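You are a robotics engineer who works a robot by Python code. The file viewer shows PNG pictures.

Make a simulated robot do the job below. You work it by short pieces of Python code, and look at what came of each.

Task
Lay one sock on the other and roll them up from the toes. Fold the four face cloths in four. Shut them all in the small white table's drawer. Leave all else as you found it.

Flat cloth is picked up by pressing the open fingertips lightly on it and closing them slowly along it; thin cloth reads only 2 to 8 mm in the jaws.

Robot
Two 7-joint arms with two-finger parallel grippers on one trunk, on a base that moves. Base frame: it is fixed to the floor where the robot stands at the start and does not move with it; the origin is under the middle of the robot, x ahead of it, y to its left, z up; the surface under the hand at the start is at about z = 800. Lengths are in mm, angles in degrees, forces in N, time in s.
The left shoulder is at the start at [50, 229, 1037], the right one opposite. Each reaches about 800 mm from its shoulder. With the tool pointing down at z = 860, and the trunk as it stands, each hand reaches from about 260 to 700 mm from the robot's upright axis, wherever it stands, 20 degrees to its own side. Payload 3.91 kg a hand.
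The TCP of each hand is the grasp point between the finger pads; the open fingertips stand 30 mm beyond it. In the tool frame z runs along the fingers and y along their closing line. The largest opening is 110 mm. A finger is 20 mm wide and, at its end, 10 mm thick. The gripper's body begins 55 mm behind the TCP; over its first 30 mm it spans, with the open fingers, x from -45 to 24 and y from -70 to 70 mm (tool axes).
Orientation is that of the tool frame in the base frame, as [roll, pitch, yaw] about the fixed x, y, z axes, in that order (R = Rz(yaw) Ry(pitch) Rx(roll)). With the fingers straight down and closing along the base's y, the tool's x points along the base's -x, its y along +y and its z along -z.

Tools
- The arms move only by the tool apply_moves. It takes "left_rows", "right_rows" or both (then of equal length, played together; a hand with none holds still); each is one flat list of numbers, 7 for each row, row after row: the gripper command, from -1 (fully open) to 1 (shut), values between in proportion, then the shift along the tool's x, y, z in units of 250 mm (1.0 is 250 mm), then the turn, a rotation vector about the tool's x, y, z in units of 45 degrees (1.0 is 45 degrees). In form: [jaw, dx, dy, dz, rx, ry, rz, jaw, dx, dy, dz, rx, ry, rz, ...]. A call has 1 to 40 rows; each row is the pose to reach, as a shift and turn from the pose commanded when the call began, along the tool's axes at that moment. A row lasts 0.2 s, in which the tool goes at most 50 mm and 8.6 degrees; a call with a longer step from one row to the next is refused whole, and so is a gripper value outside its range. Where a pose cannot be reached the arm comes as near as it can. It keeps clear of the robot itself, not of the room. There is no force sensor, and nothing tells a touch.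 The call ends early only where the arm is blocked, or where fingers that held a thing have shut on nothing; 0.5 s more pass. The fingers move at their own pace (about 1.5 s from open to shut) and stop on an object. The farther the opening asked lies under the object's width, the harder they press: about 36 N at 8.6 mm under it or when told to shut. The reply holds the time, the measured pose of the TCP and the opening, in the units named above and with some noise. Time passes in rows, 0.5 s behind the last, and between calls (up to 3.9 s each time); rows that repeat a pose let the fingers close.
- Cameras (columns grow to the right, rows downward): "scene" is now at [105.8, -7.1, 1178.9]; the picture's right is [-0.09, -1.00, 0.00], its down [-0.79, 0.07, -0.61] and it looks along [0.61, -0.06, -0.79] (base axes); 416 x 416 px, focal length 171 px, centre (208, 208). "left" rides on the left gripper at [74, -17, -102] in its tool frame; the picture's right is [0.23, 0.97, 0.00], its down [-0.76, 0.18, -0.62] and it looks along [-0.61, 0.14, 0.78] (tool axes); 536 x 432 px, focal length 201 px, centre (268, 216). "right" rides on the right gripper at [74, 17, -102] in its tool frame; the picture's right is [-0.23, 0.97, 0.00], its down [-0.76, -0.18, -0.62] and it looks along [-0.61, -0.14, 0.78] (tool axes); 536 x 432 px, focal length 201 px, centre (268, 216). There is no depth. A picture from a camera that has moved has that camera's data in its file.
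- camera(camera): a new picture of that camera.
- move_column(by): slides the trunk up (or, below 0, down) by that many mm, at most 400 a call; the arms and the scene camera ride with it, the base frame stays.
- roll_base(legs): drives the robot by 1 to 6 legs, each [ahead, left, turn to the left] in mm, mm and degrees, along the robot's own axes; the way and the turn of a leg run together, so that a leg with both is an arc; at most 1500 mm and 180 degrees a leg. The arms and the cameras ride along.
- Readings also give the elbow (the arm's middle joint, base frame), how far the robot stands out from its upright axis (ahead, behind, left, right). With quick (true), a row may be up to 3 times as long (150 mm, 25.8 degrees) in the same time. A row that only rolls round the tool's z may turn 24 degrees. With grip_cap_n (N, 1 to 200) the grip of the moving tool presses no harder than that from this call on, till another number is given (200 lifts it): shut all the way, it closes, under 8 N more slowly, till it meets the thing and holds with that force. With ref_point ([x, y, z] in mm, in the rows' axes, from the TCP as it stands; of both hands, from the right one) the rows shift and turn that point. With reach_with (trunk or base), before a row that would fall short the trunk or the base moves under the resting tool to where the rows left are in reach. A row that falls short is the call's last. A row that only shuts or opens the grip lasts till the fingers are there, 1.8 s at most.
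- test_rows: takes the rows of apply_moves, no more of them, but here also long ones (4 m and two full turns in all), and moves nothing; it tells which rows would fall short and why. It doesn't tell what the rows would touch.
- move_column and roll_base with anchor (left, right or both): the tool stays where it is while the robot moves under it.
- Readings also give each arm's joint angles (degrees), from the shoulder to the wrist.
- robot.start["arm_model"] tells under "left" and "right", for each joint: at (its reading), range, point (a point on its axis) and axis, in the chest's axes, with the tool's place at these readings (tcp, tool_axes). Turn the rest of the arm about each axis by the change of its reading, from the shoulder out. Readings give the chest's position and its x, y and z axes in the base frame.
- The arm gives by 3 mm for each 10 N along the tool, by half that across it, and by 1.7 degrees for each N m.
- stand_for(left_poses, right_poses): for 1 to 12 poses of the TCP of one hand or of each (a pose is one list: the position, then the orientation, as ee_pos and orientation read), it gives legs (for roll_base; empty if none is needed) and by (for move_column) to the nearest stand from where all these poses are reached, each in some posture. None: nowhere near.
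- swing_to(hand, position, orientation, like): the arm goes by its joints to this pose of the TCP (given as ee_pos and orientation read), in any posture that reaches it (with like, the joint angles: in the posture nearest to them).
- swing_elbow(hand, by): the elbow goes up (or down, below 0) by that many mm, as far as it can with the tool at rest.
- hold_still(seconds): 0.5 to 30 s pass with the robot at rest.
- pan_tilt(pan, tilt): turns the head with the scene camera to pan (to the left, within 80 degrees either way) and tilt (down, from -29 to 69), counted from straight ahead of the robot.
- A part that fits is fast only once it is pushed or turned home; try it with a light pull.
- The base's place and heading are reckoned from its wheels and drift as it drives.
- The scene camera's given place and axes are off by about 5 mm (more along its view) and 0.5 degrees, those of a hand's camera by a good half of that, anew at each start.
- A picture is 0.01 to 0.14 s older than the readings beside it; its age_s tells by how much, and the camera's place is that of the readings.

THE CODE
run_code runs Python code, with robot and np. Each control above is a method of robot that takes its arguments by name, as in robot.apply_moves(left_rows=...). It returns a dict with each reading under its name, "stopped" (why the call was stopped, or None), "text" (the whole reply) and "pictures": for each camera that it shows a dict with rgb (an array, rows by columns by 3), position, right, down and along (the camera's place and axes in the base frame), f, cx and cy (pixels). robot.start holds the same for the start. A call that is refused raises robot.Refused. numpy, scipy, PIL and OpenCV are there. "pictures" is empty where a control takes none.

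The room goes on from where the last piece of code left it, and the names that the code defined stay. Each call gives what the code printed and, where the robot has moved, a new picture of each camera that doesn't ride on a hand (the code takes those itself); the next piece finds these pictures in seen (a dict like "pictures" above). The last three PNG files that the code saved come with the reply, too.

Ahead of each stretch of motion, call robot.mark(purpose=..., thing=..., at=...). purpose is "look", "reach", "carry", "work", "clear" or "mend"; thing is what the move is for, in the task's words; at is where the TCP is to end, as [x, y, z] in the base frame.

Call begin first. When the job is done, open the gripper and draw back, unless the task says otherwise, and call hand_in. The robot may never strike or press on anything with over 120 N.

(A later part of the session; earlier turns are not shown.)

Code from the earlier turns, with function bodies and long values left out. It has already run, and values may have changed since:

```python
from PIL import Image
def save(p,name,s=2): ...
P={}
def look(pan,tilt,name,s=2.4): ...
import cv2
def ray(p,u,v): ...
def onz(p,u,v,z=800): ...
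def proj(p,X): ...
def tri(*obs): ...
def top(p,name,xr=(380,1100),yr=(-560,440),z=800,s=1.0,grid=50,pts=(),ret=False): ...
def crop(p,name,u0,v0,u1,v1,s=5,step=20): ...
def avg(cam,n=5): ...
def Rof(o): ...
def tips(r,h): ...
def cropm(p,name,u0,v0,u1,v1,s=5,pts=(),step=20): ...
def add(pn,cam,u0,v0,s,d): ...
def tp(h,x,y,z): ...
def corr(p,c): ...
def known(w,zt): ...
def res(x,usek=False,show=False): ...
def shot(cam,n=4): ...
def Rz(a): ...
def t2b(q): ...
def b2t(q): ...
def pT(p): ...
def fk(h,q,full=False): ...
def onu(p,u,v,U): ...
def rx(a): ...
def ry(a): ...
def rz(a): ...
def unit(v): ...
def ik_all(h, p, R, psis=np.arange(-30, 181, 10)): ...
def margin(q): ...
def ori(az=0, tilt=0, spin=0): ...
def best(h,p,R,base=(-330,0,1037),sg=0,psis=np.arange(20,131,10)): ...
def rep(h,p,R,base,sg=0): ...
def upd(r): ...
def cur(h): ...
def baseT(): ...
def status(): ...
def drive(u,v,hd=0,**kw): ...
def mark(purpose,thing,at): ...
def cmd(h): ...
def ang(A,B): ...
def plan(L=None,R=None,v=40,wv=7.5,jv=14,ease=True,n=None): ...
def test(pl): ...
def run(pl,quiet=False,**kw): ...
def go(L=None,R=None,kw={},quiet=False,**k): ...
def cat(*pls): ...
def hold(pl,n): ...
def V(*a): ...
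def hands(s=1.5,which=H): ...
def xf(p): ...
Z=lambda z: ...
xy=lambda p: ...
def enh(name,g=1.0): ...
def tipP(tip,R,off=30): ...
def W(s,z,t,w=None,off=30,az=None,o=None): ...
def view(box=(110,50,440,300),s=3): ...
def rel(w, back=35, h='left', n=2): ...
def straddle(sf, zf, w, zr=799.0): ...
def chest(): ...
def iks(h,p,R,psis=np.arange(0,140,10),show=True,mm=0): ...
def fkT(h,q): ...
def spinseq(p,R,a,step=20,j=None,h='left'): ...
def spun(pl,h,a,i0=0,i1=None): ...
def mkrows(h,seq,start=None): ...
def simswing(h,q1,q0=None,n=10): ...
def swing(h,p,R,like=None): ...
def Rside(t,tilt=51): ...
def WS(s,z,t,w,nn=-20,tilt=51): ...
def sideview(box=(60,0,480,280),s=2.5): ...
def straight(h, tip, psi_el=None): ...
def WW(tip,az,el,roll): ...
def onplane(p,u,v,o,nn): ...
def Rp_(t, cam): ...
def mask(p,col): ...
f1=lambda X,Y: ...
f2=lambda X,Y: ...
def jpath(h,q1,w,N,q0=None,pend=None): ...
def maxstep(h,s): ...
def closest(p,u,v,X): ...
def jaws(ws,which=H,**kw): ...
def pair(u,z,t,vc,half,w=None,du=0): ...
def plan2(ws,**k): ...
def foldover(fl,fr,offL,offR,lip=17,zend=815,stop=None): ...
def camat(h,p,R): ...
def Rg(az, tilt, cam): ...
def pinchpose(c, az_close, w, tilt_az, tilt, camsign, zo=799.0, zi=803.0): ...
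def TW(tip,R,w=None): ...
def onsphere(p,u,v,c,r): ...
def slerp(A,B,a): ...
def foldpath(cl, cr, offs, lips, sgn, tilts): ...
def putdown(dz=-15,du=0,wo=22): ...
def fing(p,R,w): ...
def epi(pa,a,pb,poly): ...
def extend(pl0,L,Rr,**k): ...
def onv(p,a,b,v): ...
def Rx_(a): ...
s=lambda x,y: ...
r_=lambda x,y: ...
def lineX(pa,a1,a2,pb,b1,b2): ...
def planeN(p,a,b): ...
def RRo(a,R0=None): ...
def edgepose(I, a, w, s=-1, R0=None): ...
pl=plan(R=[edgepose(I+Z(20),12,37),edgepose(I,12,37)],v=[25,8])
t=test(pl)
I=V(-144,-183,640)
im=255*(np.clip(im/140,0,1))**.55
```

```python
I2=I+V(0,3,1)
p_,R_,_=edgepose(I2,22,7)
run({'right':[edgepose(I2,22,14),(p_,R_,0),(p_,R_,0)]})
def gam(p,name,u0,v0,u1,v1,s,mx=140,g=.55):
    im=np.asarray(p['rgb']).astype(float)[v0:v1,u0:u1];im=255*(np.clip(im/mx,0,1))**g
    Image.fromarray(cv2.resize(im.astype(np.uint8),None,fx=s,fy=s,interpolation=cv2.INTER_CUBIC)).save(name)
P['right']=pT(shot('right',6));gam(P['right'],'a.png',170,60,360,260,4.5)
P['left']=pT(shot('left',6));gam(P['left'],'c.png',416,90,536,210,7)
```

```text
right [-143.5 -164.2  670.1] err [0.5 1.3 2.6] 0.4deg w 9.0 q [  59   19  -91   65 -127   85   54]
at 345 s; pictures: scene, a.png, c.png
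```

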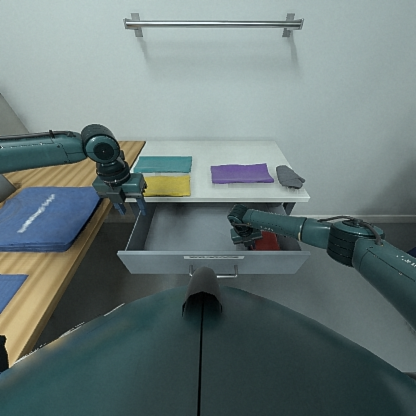

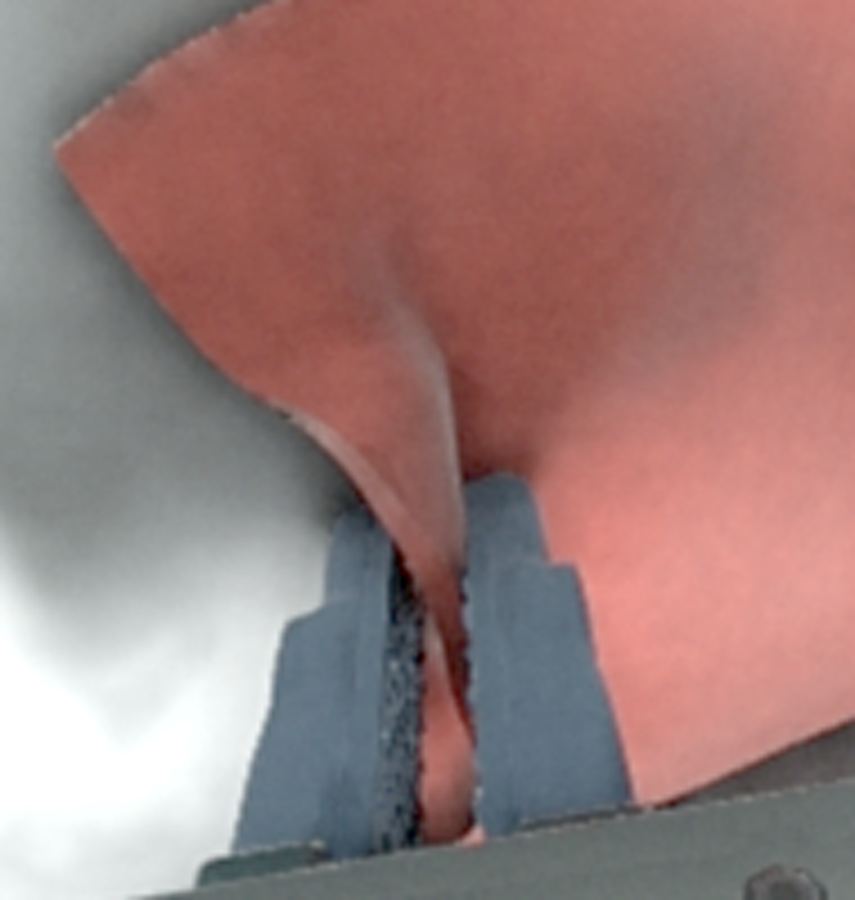

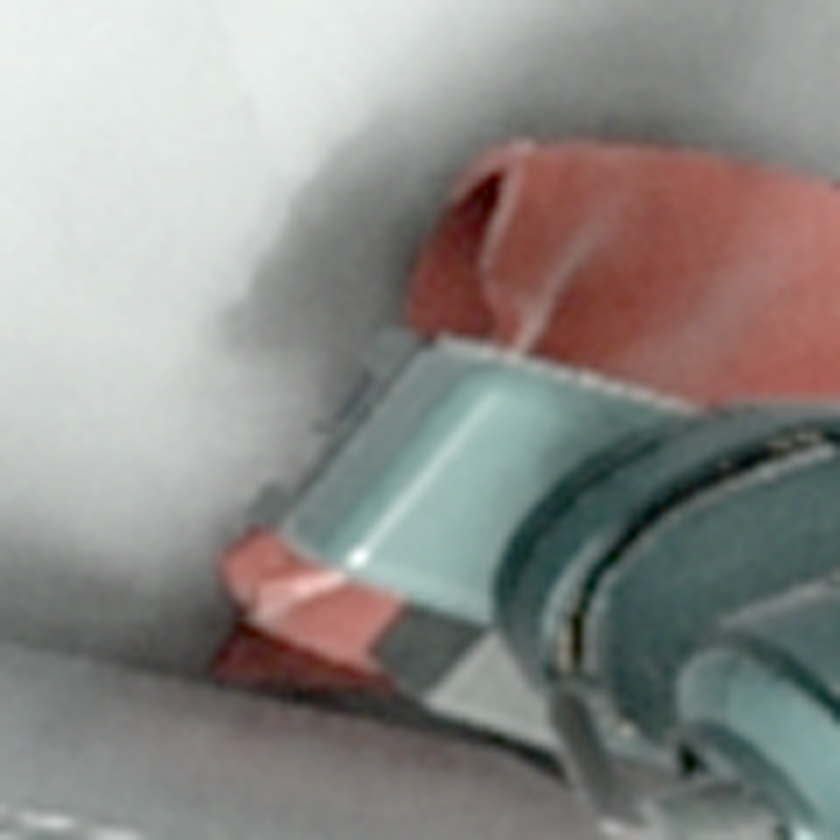

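```python
R0=ori(0,0,180)
pl=plan(R=[TW((-144,-160,655),RRo(-22,R0)),TW((-144,-168,690),RRo(-20,R0)),TW((-144,-205,716),RRo(-16,R0)),TW((-144,-240,722),RRo(-14,R0))],v=18);t=test(pl)
if 'every row' in t['text']: run(pl)
P['right']=pT(shot('right',4));save(P['right'],'a.png',1.8)
P['left']=pT(shot('left',6));gam(P['left'],'c.png',416,90,536,210,7)
P['sc']=pT(shot('scene',8));crop(P['sc'],'b.png',220,200,310,260,10,10);enh('b.png',.5)
```

```text
9 rows: every row is in reach
right [-143.3 -232.2  750.8] err [ 0.7  0.5 -0.3] 0.2deg w 8.1 q [  64   38  -85   83 -119   87   48]
at 348 s; pictures: scene, a.png, c.png, b.png
```

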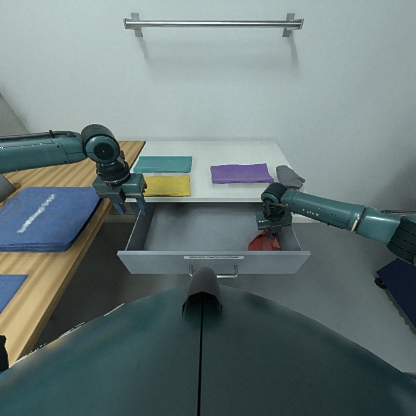

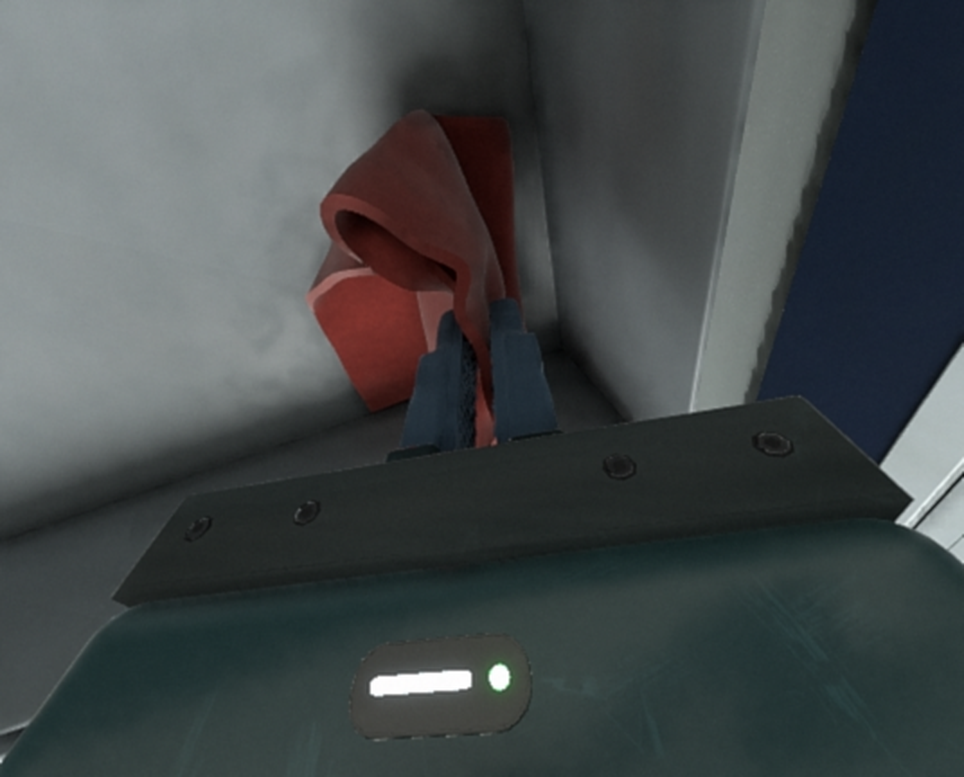

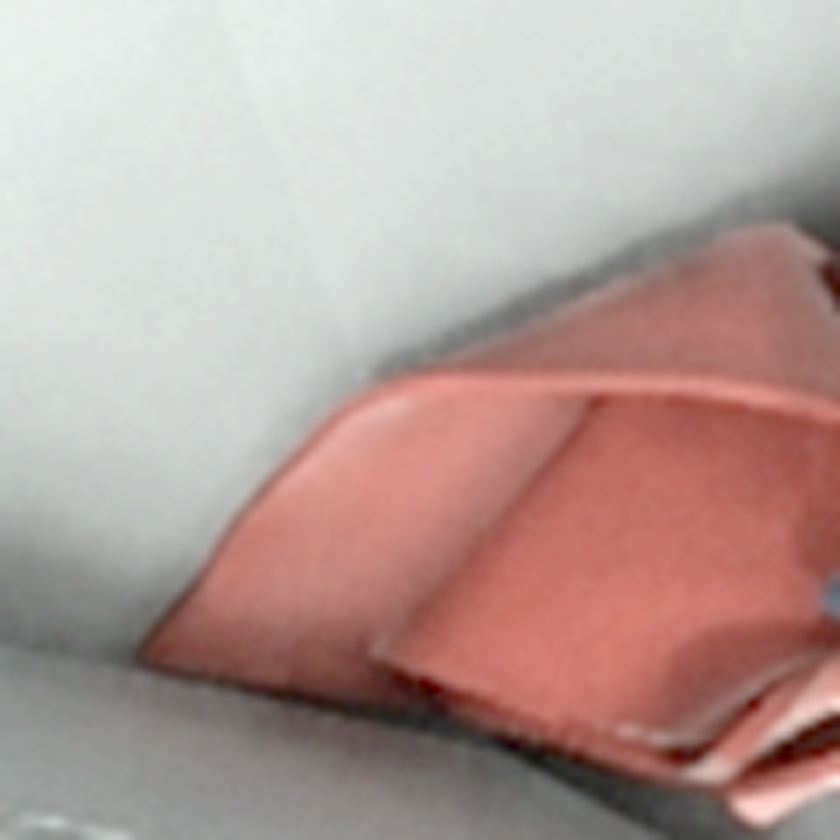

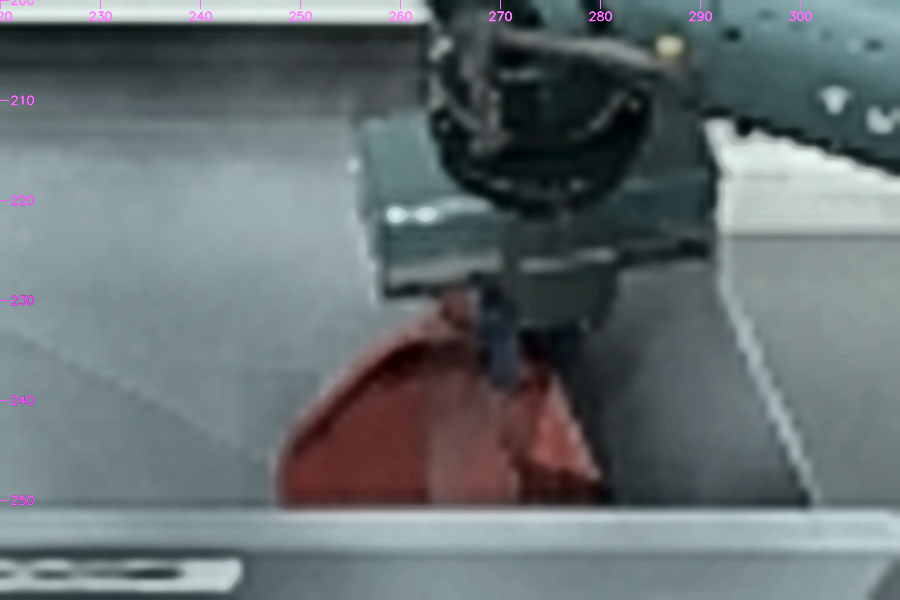

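```python
Lc,Rc,Sc=P['left'],P['right'],P['sc']
l7=lambda x,y:(416+x/7,90+y/7)
print('L4 near corner',tri((Rc,*r_(372,411)),(Lc,*l7(138,660))),onz(Rc,*r_(372,411),628),onz(Lc,*l7(138,660),628))
print('L4 edge',onz(Rc,*r_(340,355),628),onz(Rc,*r_(310,300),630),onz(Lc,*l7(240,515),628),onz(Lc,*l7(345,405),630))
print('other corner',onz(Lc,*l7(372,655),640),onz(Lc,*l7(372,655),660))
print('fold far',onz(Rc,*r_(505,120),635),onz(Rc,*r_(420,112),645))
gam(Rc,'a.png',150,40,330,260,4.5,170,.7)
```

```text
L4 near corner (array([-225. , -157.9,  630.2]), [0.4, 0.4]) [-227.  -157.2  628. ] [-225.2 -159.8  628. ]
L4 edge [-177.  -157.3  628. ] [-137.5 -158.7  630. ] [-177.  -156.9  628. ] [-142.2 -160.7  630. ]
other corner [-204.6 -217.9  640. ] [-200.1 -193.8  660. ]
fold far [ -82.8 -288.   635. ] [ -70.4 -247.4  645. ]
at 348 s; pictures: a.png
```

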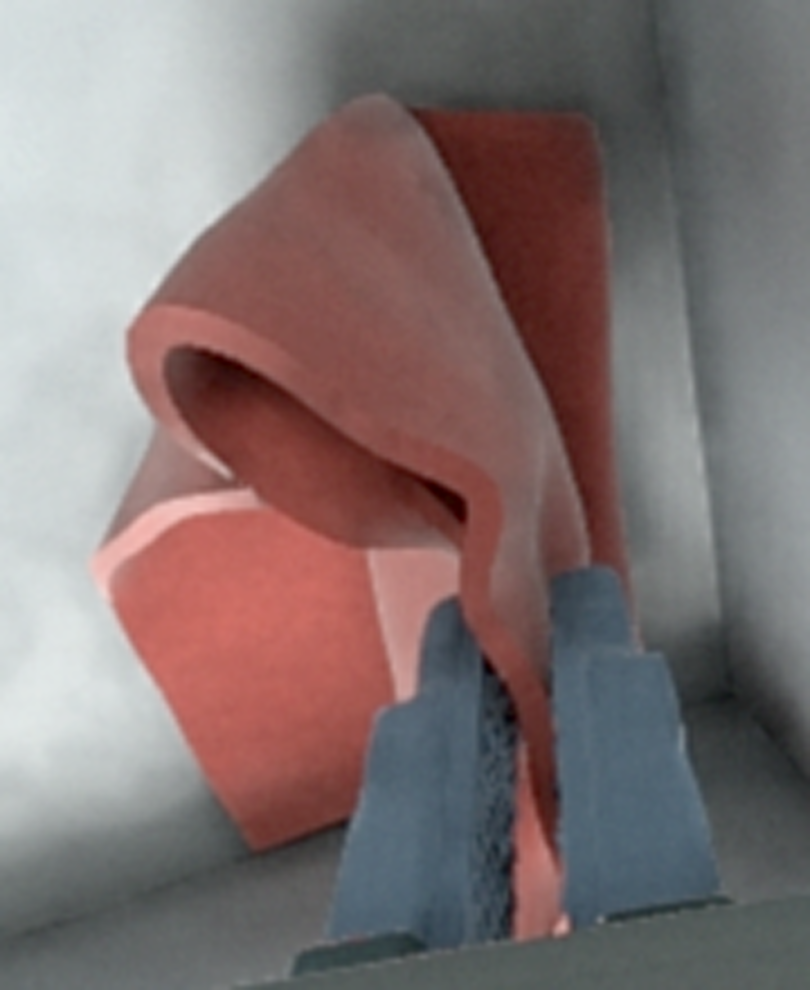

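```python
pl=plan(R=[TW((-146,-206,712),RRo(-18,R0)),TW((-147,-176,684),RRo(-24,R0)),TW((-147,-171,662),RRo(-28,R0)),TW((-147,-172,648),RRo(-30,R0))],v=16);t=test(pl)
if 'every row' in t['text']: run(pl)
P['right']=pT(shot('right',4));save(P['right'],'a.png',1.8)
P['left']=pT(shot('left',6));gam(P['left'],'c.png',416,90,536,210,7)
P['sc']=pT(shot('scene',8));crop(P['sc'],'b.png',220,200,310,260,10,10);enh('b.png',.5)
```

```text
9 rows: every row is in reach
right [-146.1 -155.8  675. ] err [0.9 1.2 1. ] 0.2deg w 8.1 q [  60   14  -94   61 -130   91   56]
at 350 s; pictures: scene, a.png, c.png, b.png
```

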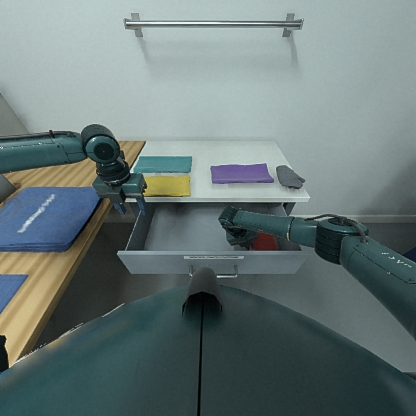

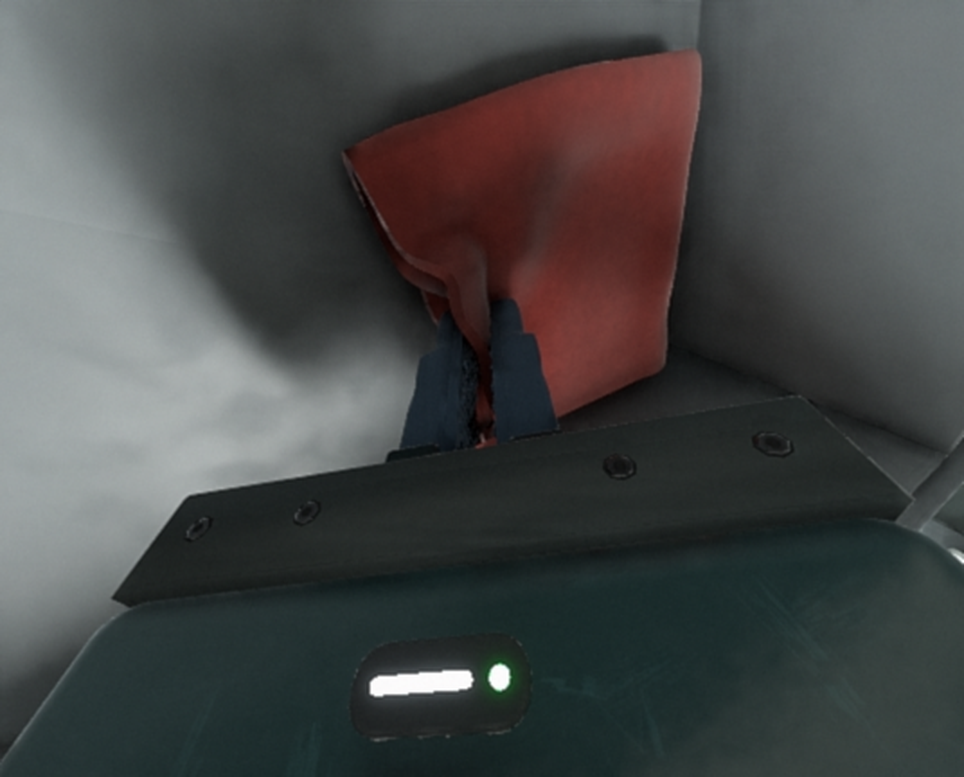

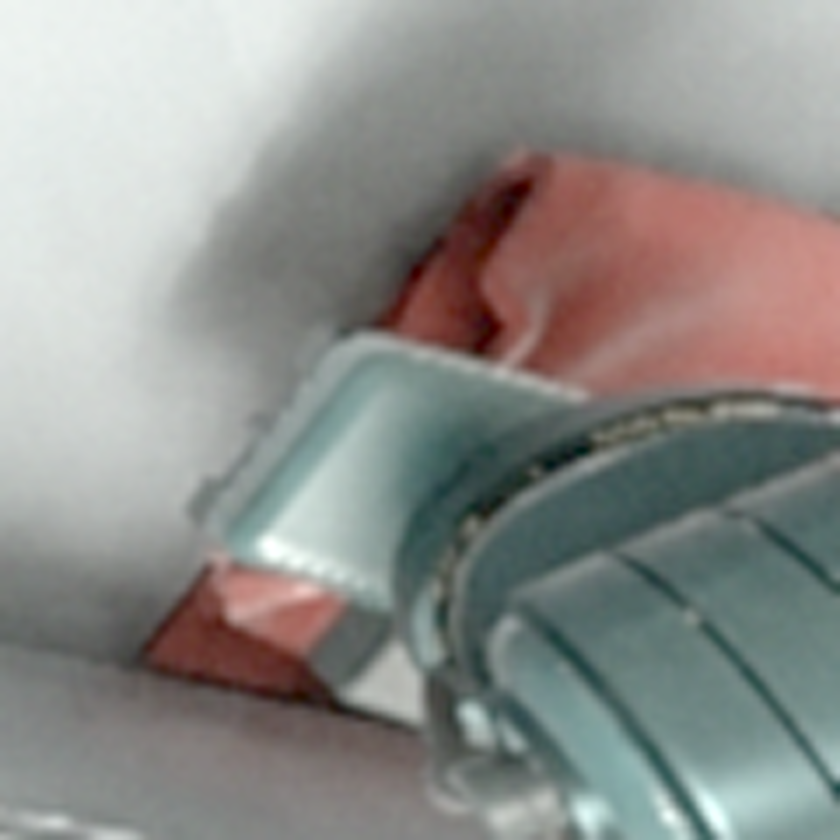

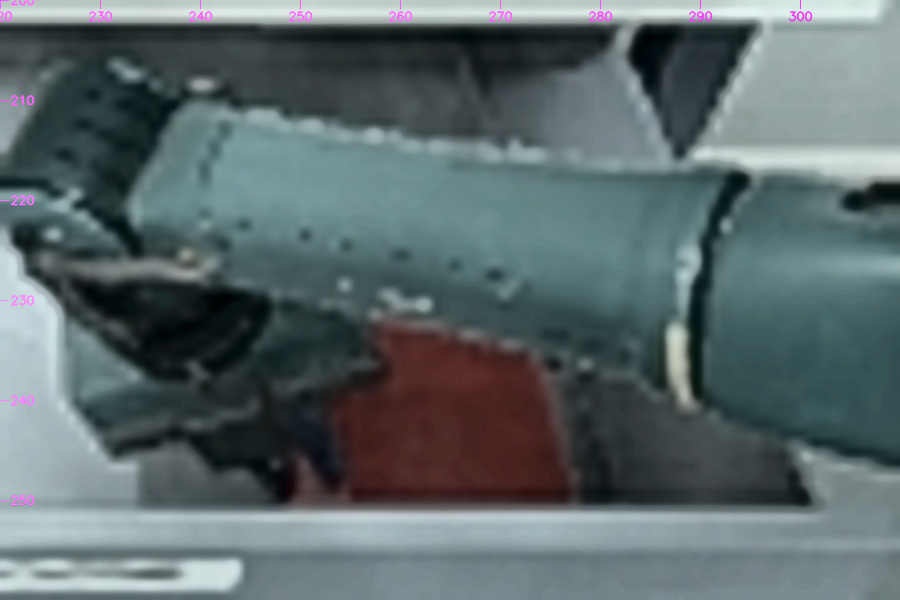

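```python
I=V(-147,-176,651)
seq=[edgepose(I,28,16),edgepose(I,24,28),edgepose(I,22,32),edgepose(I+V(0,12,1),20,32),edgepose(I+V(0,28,3),18,32),edgepose(I+V(0,42,14),14,32),edgepose(I+V(0,45,45),8,34),edgepose(I+V(0,35,70),3,36)]
mark('clear','red face cloth',seq[-1][0]);run({'right':seq})
P['right']=pT(shot('right',4));save(P['right'],'a.png',1.8);top(P['right'],'b.png',(-240,-40),(-330,-90),640,4,20)
P['left']=pT(shot('left',6));gam(P['left'],'c.png',416,90,536,210,7)
```

```text
right [-146.  -120.9  750.1] err [1.  0.6 0.1] 0.2deg w 36.7 q [  62   28  -80   81 -116   85   53]
at 352 s; pictures: scene, a.png, b.png, c.png
```

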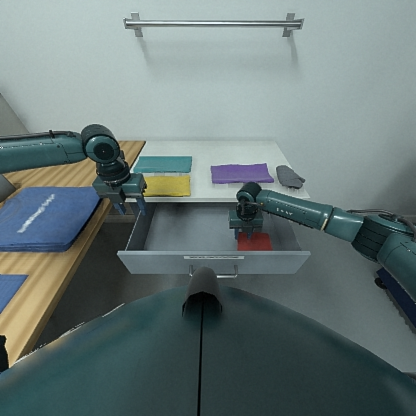

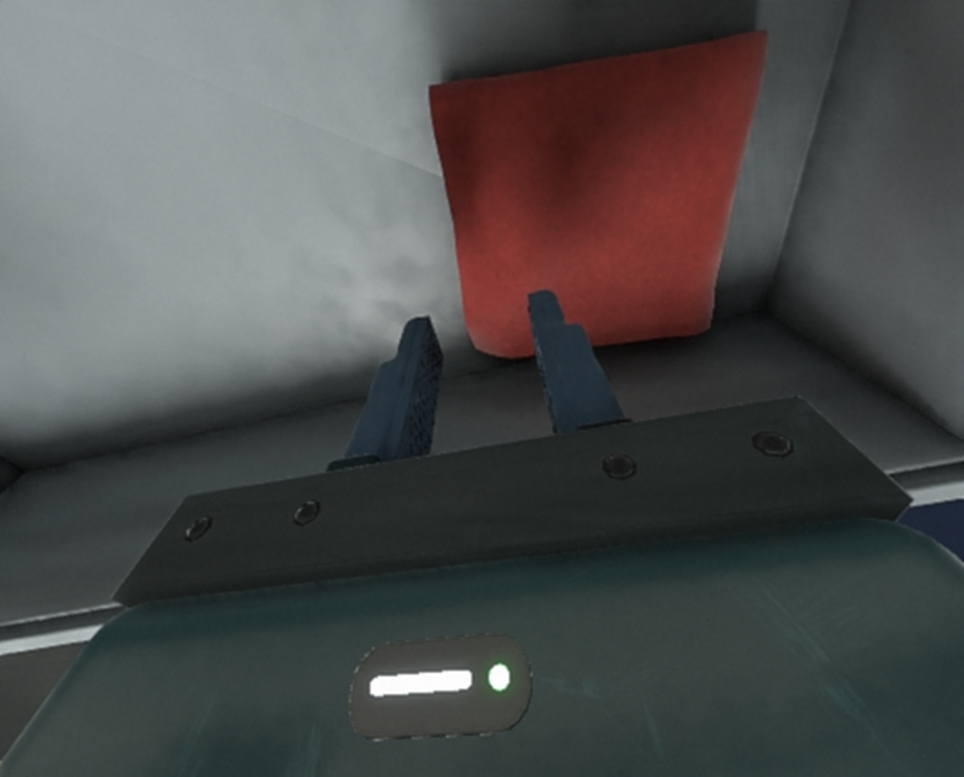

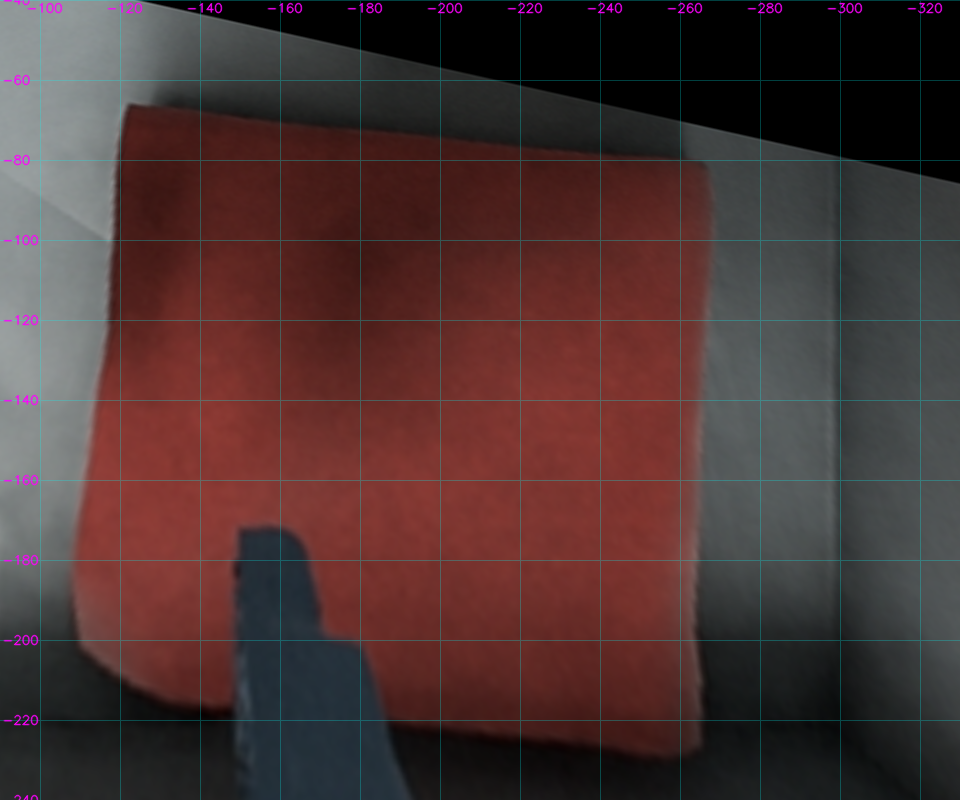

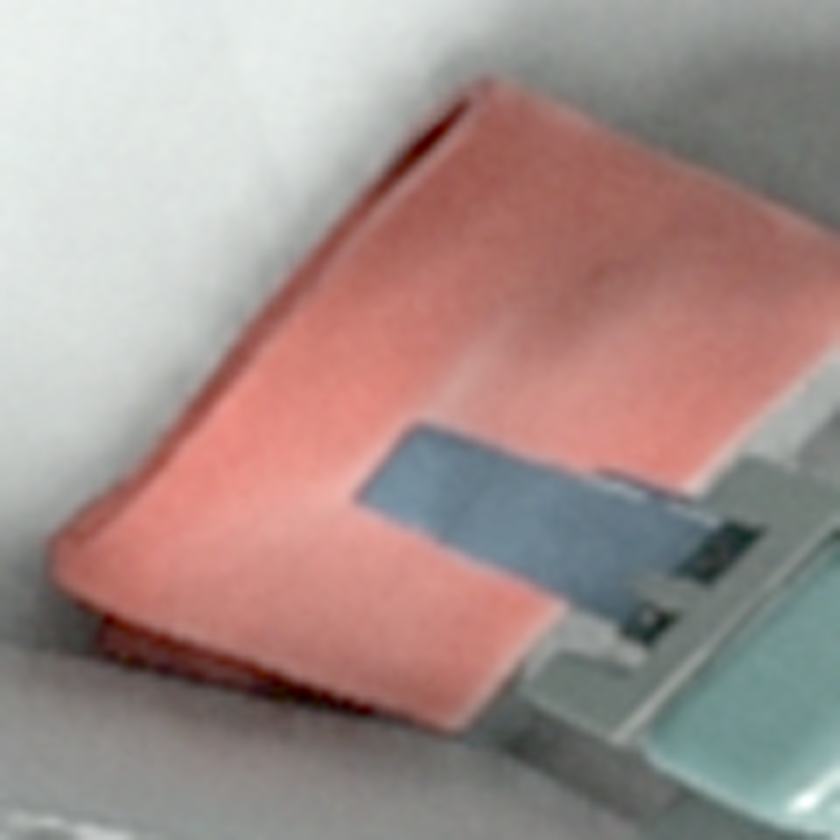

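```python
P['left']=pT(shot('left',12));P['right']=pT(shot('right',12));Lc,Rc=P['left'],P['right']
gam(Lc,'c.png',412,145,482,200,13,150,.6)
gam(Rc,'a.png',235,140,335,215,10,150,.6)
print('top near',onz(Lc,*l7(50,565),636),'L4 near',onz(Lc,*l7(98,655),628),'top far',onz(Lc,*l7(485,80),643))
```

```text
top near [-201.5 -103.8  636. ] L4 near [-226.4 -146.   628. ] top far [ -67.3 -120.   643. ]
at 352 s; pictures: c.png, a.png
```

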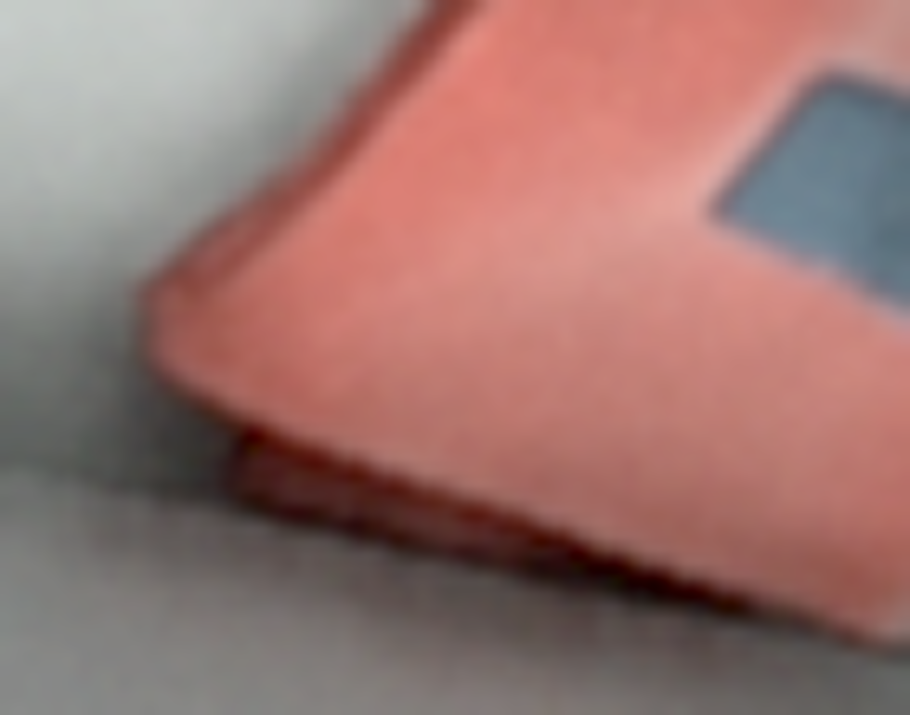

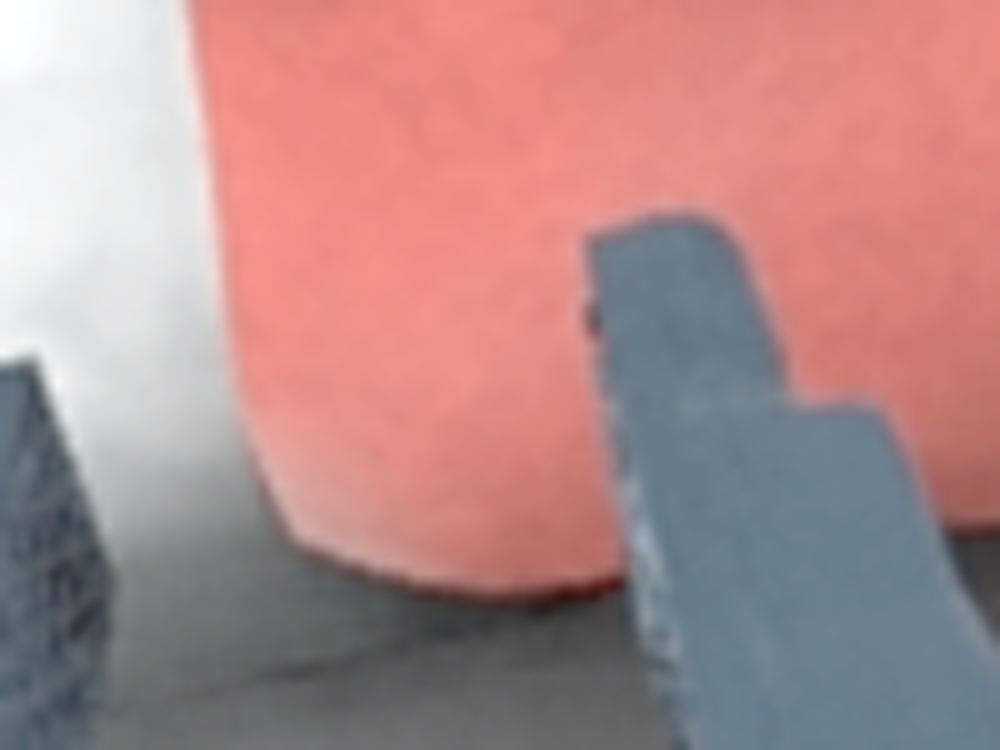

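```python
R0=ori(0,-18,180);I=V(-187,-134,638.3)
pl=plan(R=[edgepose(I+V(4,0,22),12,30,-1,R0),edgepose(I,12,30,-1,R0)],v=[25,9]);t=test(pl)
if 'every row' in t['text']:
    mark('mend','red face cloth',pl['right'][-1][0]);run(pl)
P['right']=pT(shot('right',6));gam(P['right'],'a.png',170,90,360,260,4.8)
P['left']=pT(shot('left',6));gam(P['left'],'c.png',400,90,536,210,6.5)
```

```text
7 rows: every row is in reach
right [-175.3 -112.4  668.5] err [2.4 1.  5.4] 0.4deg w 31.4 q [  57   12  -85   52 -111   91   46]
at 353 s; pictures: scene, a.png, c.png
```

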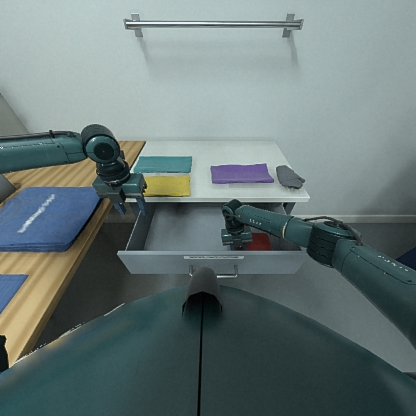

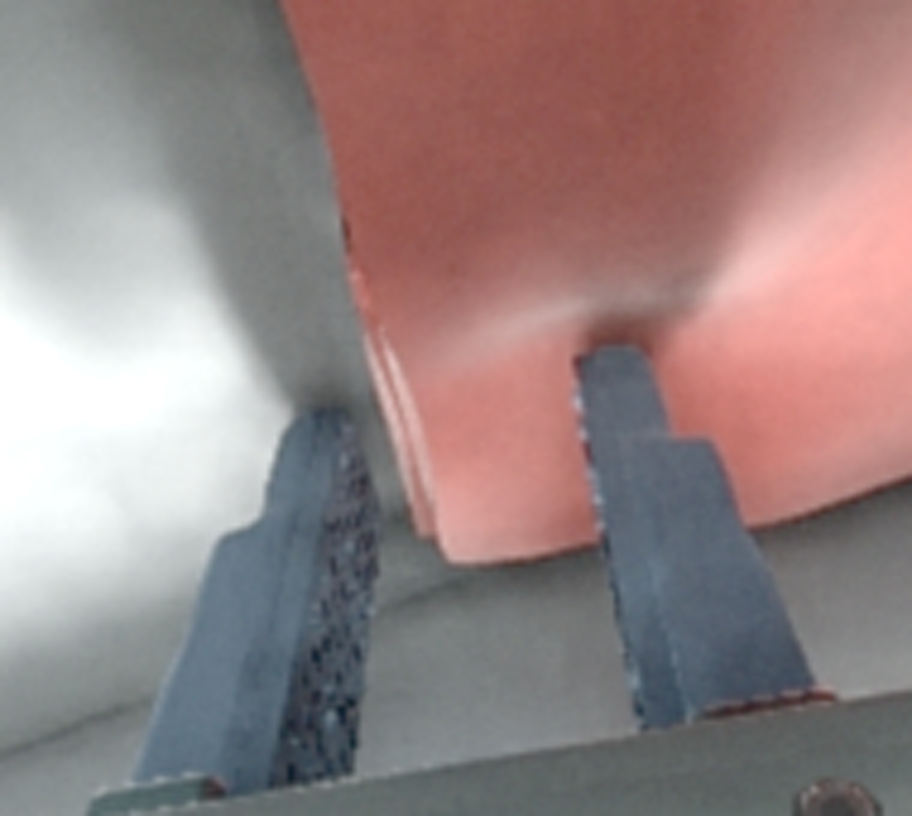

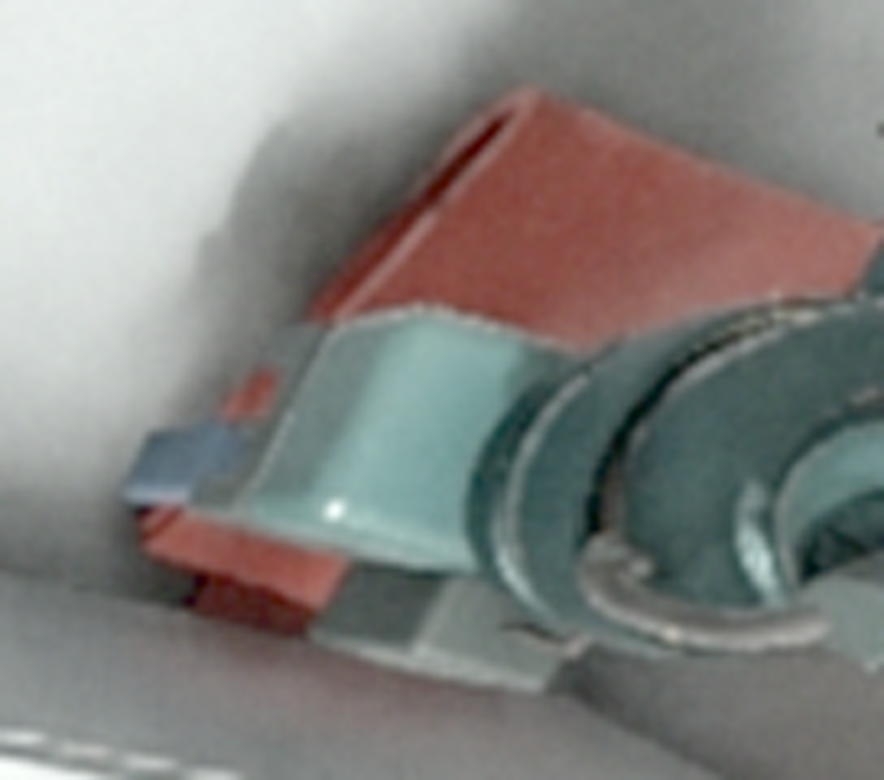

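```python
I2=I+V(1.5,1.5,3.2)
p_,R_,_=edgepose(I2,12,6,-1,R0)
run({'right':[edgepose(I2,12,w,-1,R0) for w in(25,19,13)]+[(p_,R_,0),(p_,R_,0)]})
P['right']=pT(shot('right',6));gam(P['right'],'a.png',170,90,360,260,4.8)
P['left']=pT(shot('left',6));gam(P['left'],'c.png',400,90,536,210,6.5)
```

```text
right [-174.7 -121.6  671.3] err [1.5 2.1 2.5] 0.3deg w 7.3 q [  58   14  -85   54 -110   91   45]
at 355 s; pictures: scene, a.png, c.png
```

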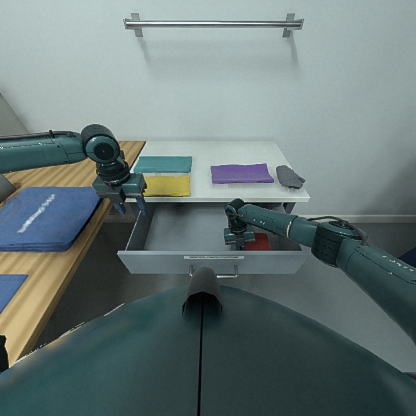

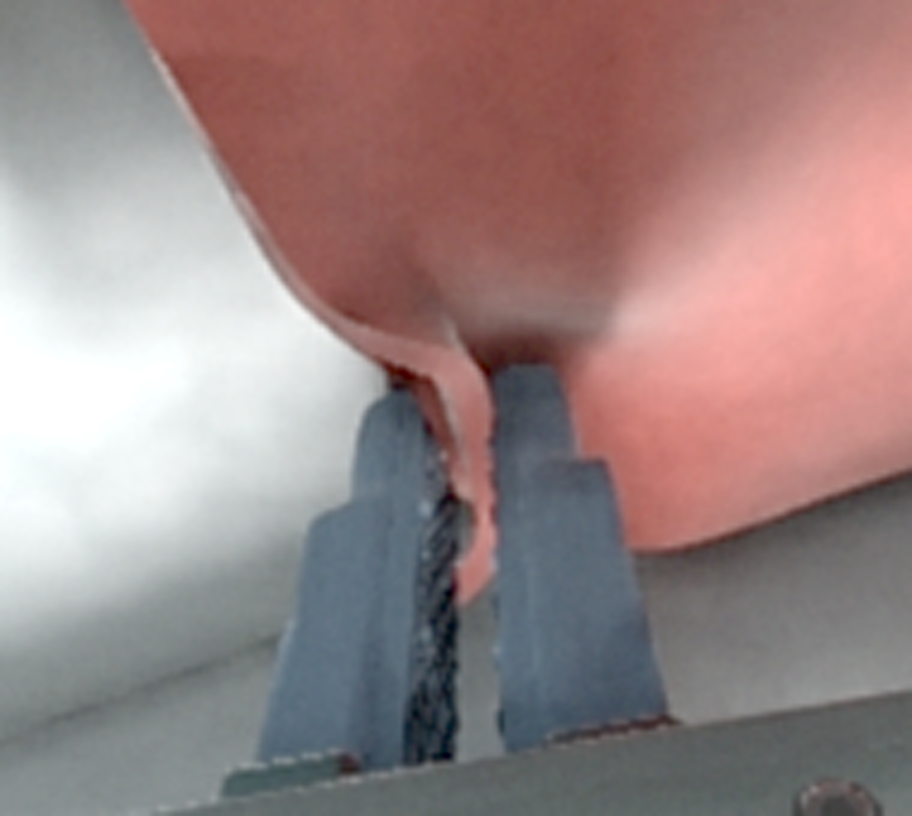

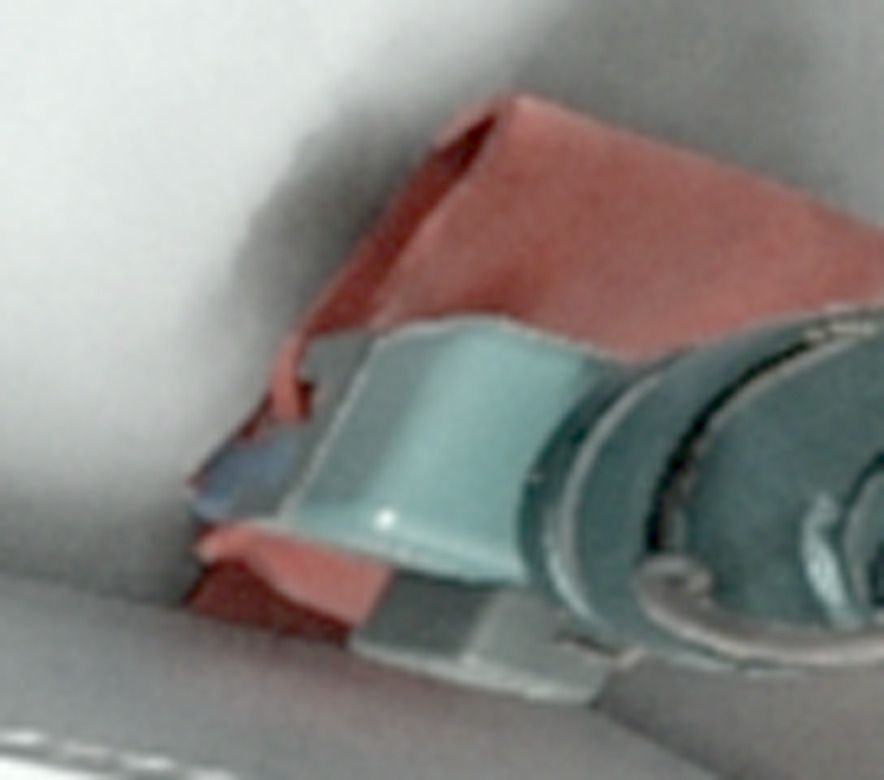

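```python
pl=plan(R=[TW((-187,-134,668),RRo(-14,R0)),TW((-191,-160,702),RRo(-16,R0)),TW((-197,-208,722),RRo(-16,R0))],v=18);t=test(pl)
if 'every row' in t['text']: run(pl)
P['right']=pT(shot('right',4));gam(P['right'],'a.png',100,20,400,270,3.2,160,.65)
P['left']=pT(shot('left',6));gam(P['left'],'c.png',400,90,536,210,6.5)
P['sc']=pT(shot('scene',8));crop(P['sc'],'b.png',220,200,310,260,10,10);enh('b.png',.5)
```

```text
8 rows: every row is in reach
right [-186.5 -199.6  749.6] err [1.2 0.5 0.2] 0.2deg w 4.5 q [  63   30  -84   76 -108  101   49]
at 356 s; pictures: scene, a.png, c.png, b.png
```

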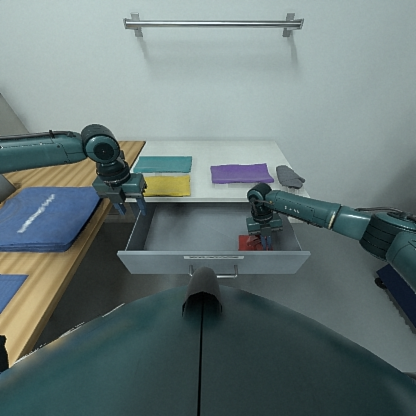

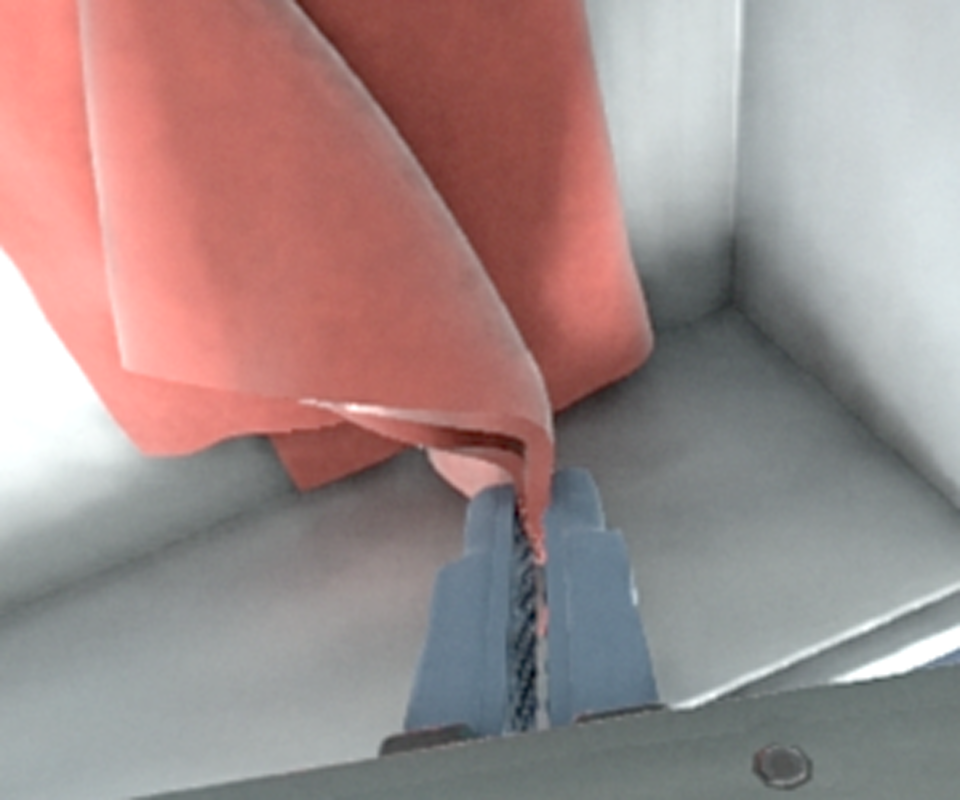

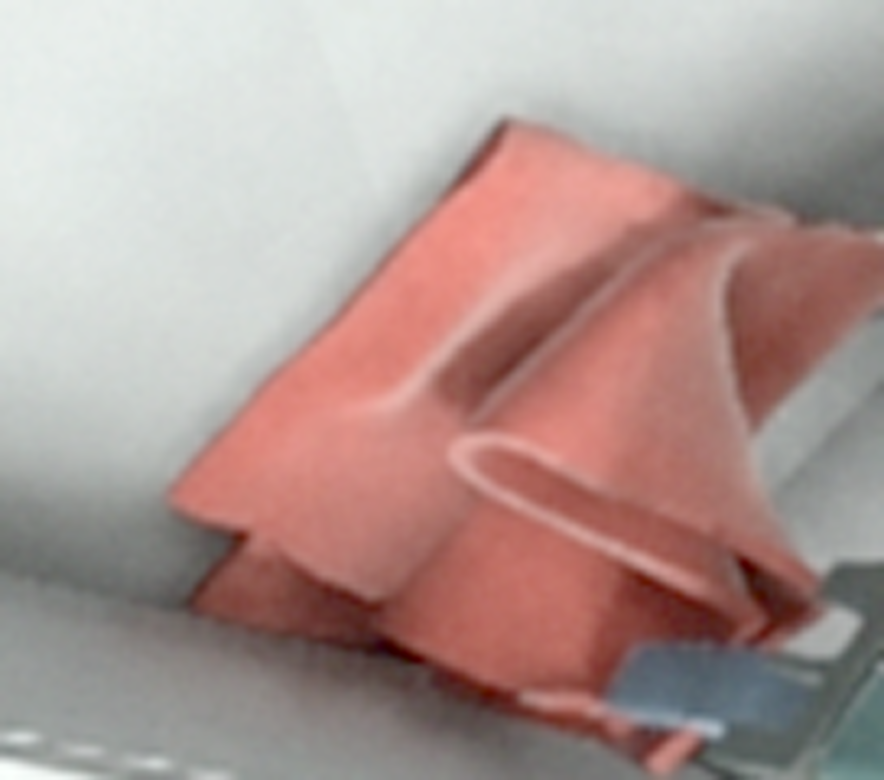

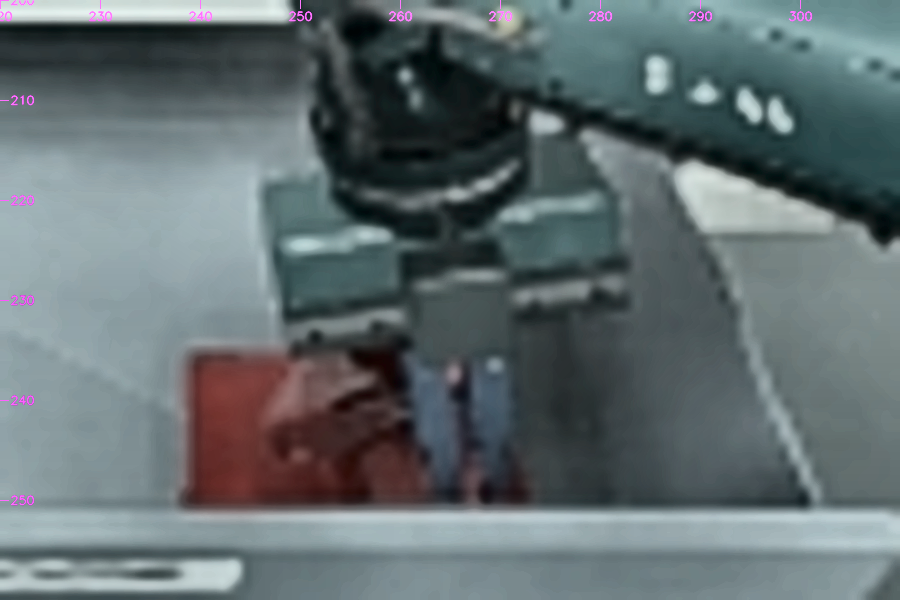

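```python
Lc,Rc,Sc=P['left'],P['right'],P['sc']
l6=lambda x,y:(400+x/6.5,90+y/6.5);r3=lambda x,y:(100+x/3.2,20+y/3.2)
print('L3 near',tri((Lc,*l6(168,500)),(Rc,*r3(145,455))),'L4 near',tri((Lc,*l6(190,610)),(Rc,*r3(303,490))))
print('far',tri((Lc,*l6(508,120)),(Sc,239,235.3)),onz(Lc,*l6(508,120),638))
print('fold near',onz(Rc,*r3(650,350),640),'fold far side',onz(Rc,*r3(585,5),640))
print('top far corner',tri((Lc,*l6(452,452)),(Rc,*r3(125,368))))
save(Rc,'a.png',1.8)
```

```text
L3 near (array([-195.4, -110.8,  629.4]), [0.9, 0.9]) L4 near (array([-228.2, -144.1,  630.2]), [1.3, 1.3])
far (array([ -77.8, -126.8,  633.6]), [0.7, 0.7]) [ -78.7 -121.9  638. ]
fold near [-225.9 -271.7  640. ] fold far side [-135.6 -263.2  640. ]
top far corner (array([-154.6, -140.6,  672.6]), [1.4, 1.4])
at 356 s; pictures: a.png
```

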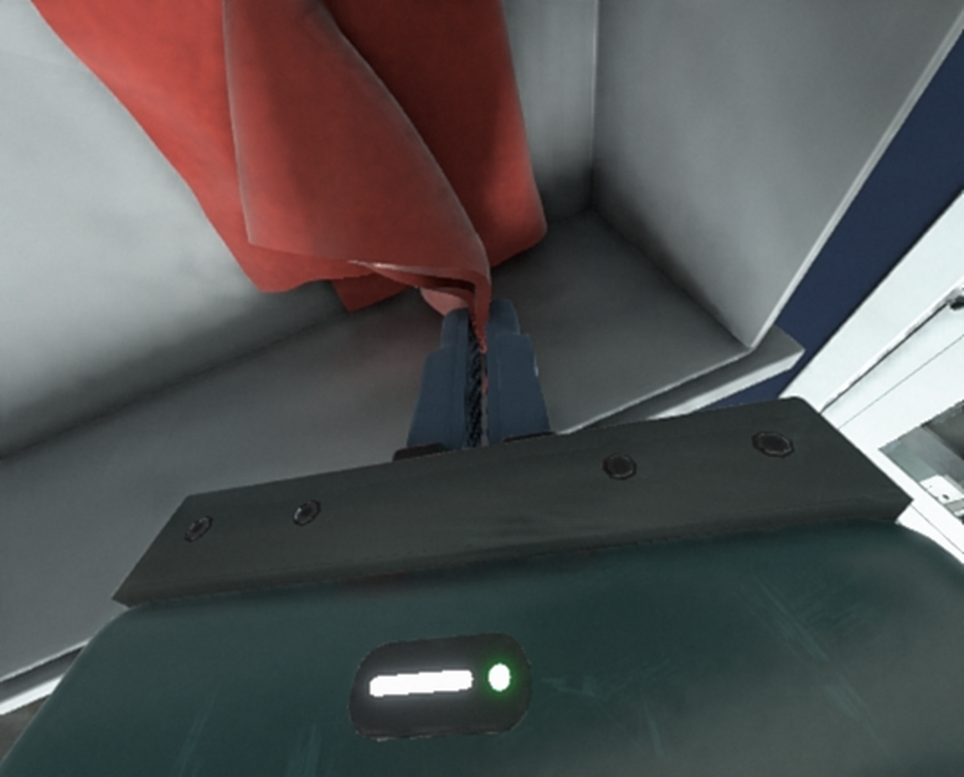

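```python
I=V(-185,-136,641.3)
pl=plan(R=[TW((-189,-160,702),RRo(-16,R0)),TW((-184,-133,668),RRo(-15,R0)),edgepose(I,15,5,-1,R0)[:2]],v=[20,18,12]);t=test(pl)
if 'every row' in t['text']:
    run(pl)
    run({'right':[edgepose(I+Z(dz),a,w,-1,R0) for a,w,dz in((14,14,0),(12,24,0),(12,33,0),(15.5,33,-.3))]})
P['right']=pT(shot('right',6));gam(P['right'],'a.png',170,90,360,260,4.8)
P['left']=pT(shot('left',6));gam(P['left'],'c.png',400,90,536,210,6.5)
```

```text
9 rows: every row is in reach
right [-173.2 -123.5  672.5] err [2.5 2.7 4.3] 0.4deg w 5.0 q [  58   12  -87   53 -111   92   46]
right [-174.1 -114.3  669.6] err [ 1.6 -1.8  5.5] 0.3deg w 31.9 q [  58   10  -87   51 -112   92   47]
at 360 s; pictures: scene, a.png, c.png
```

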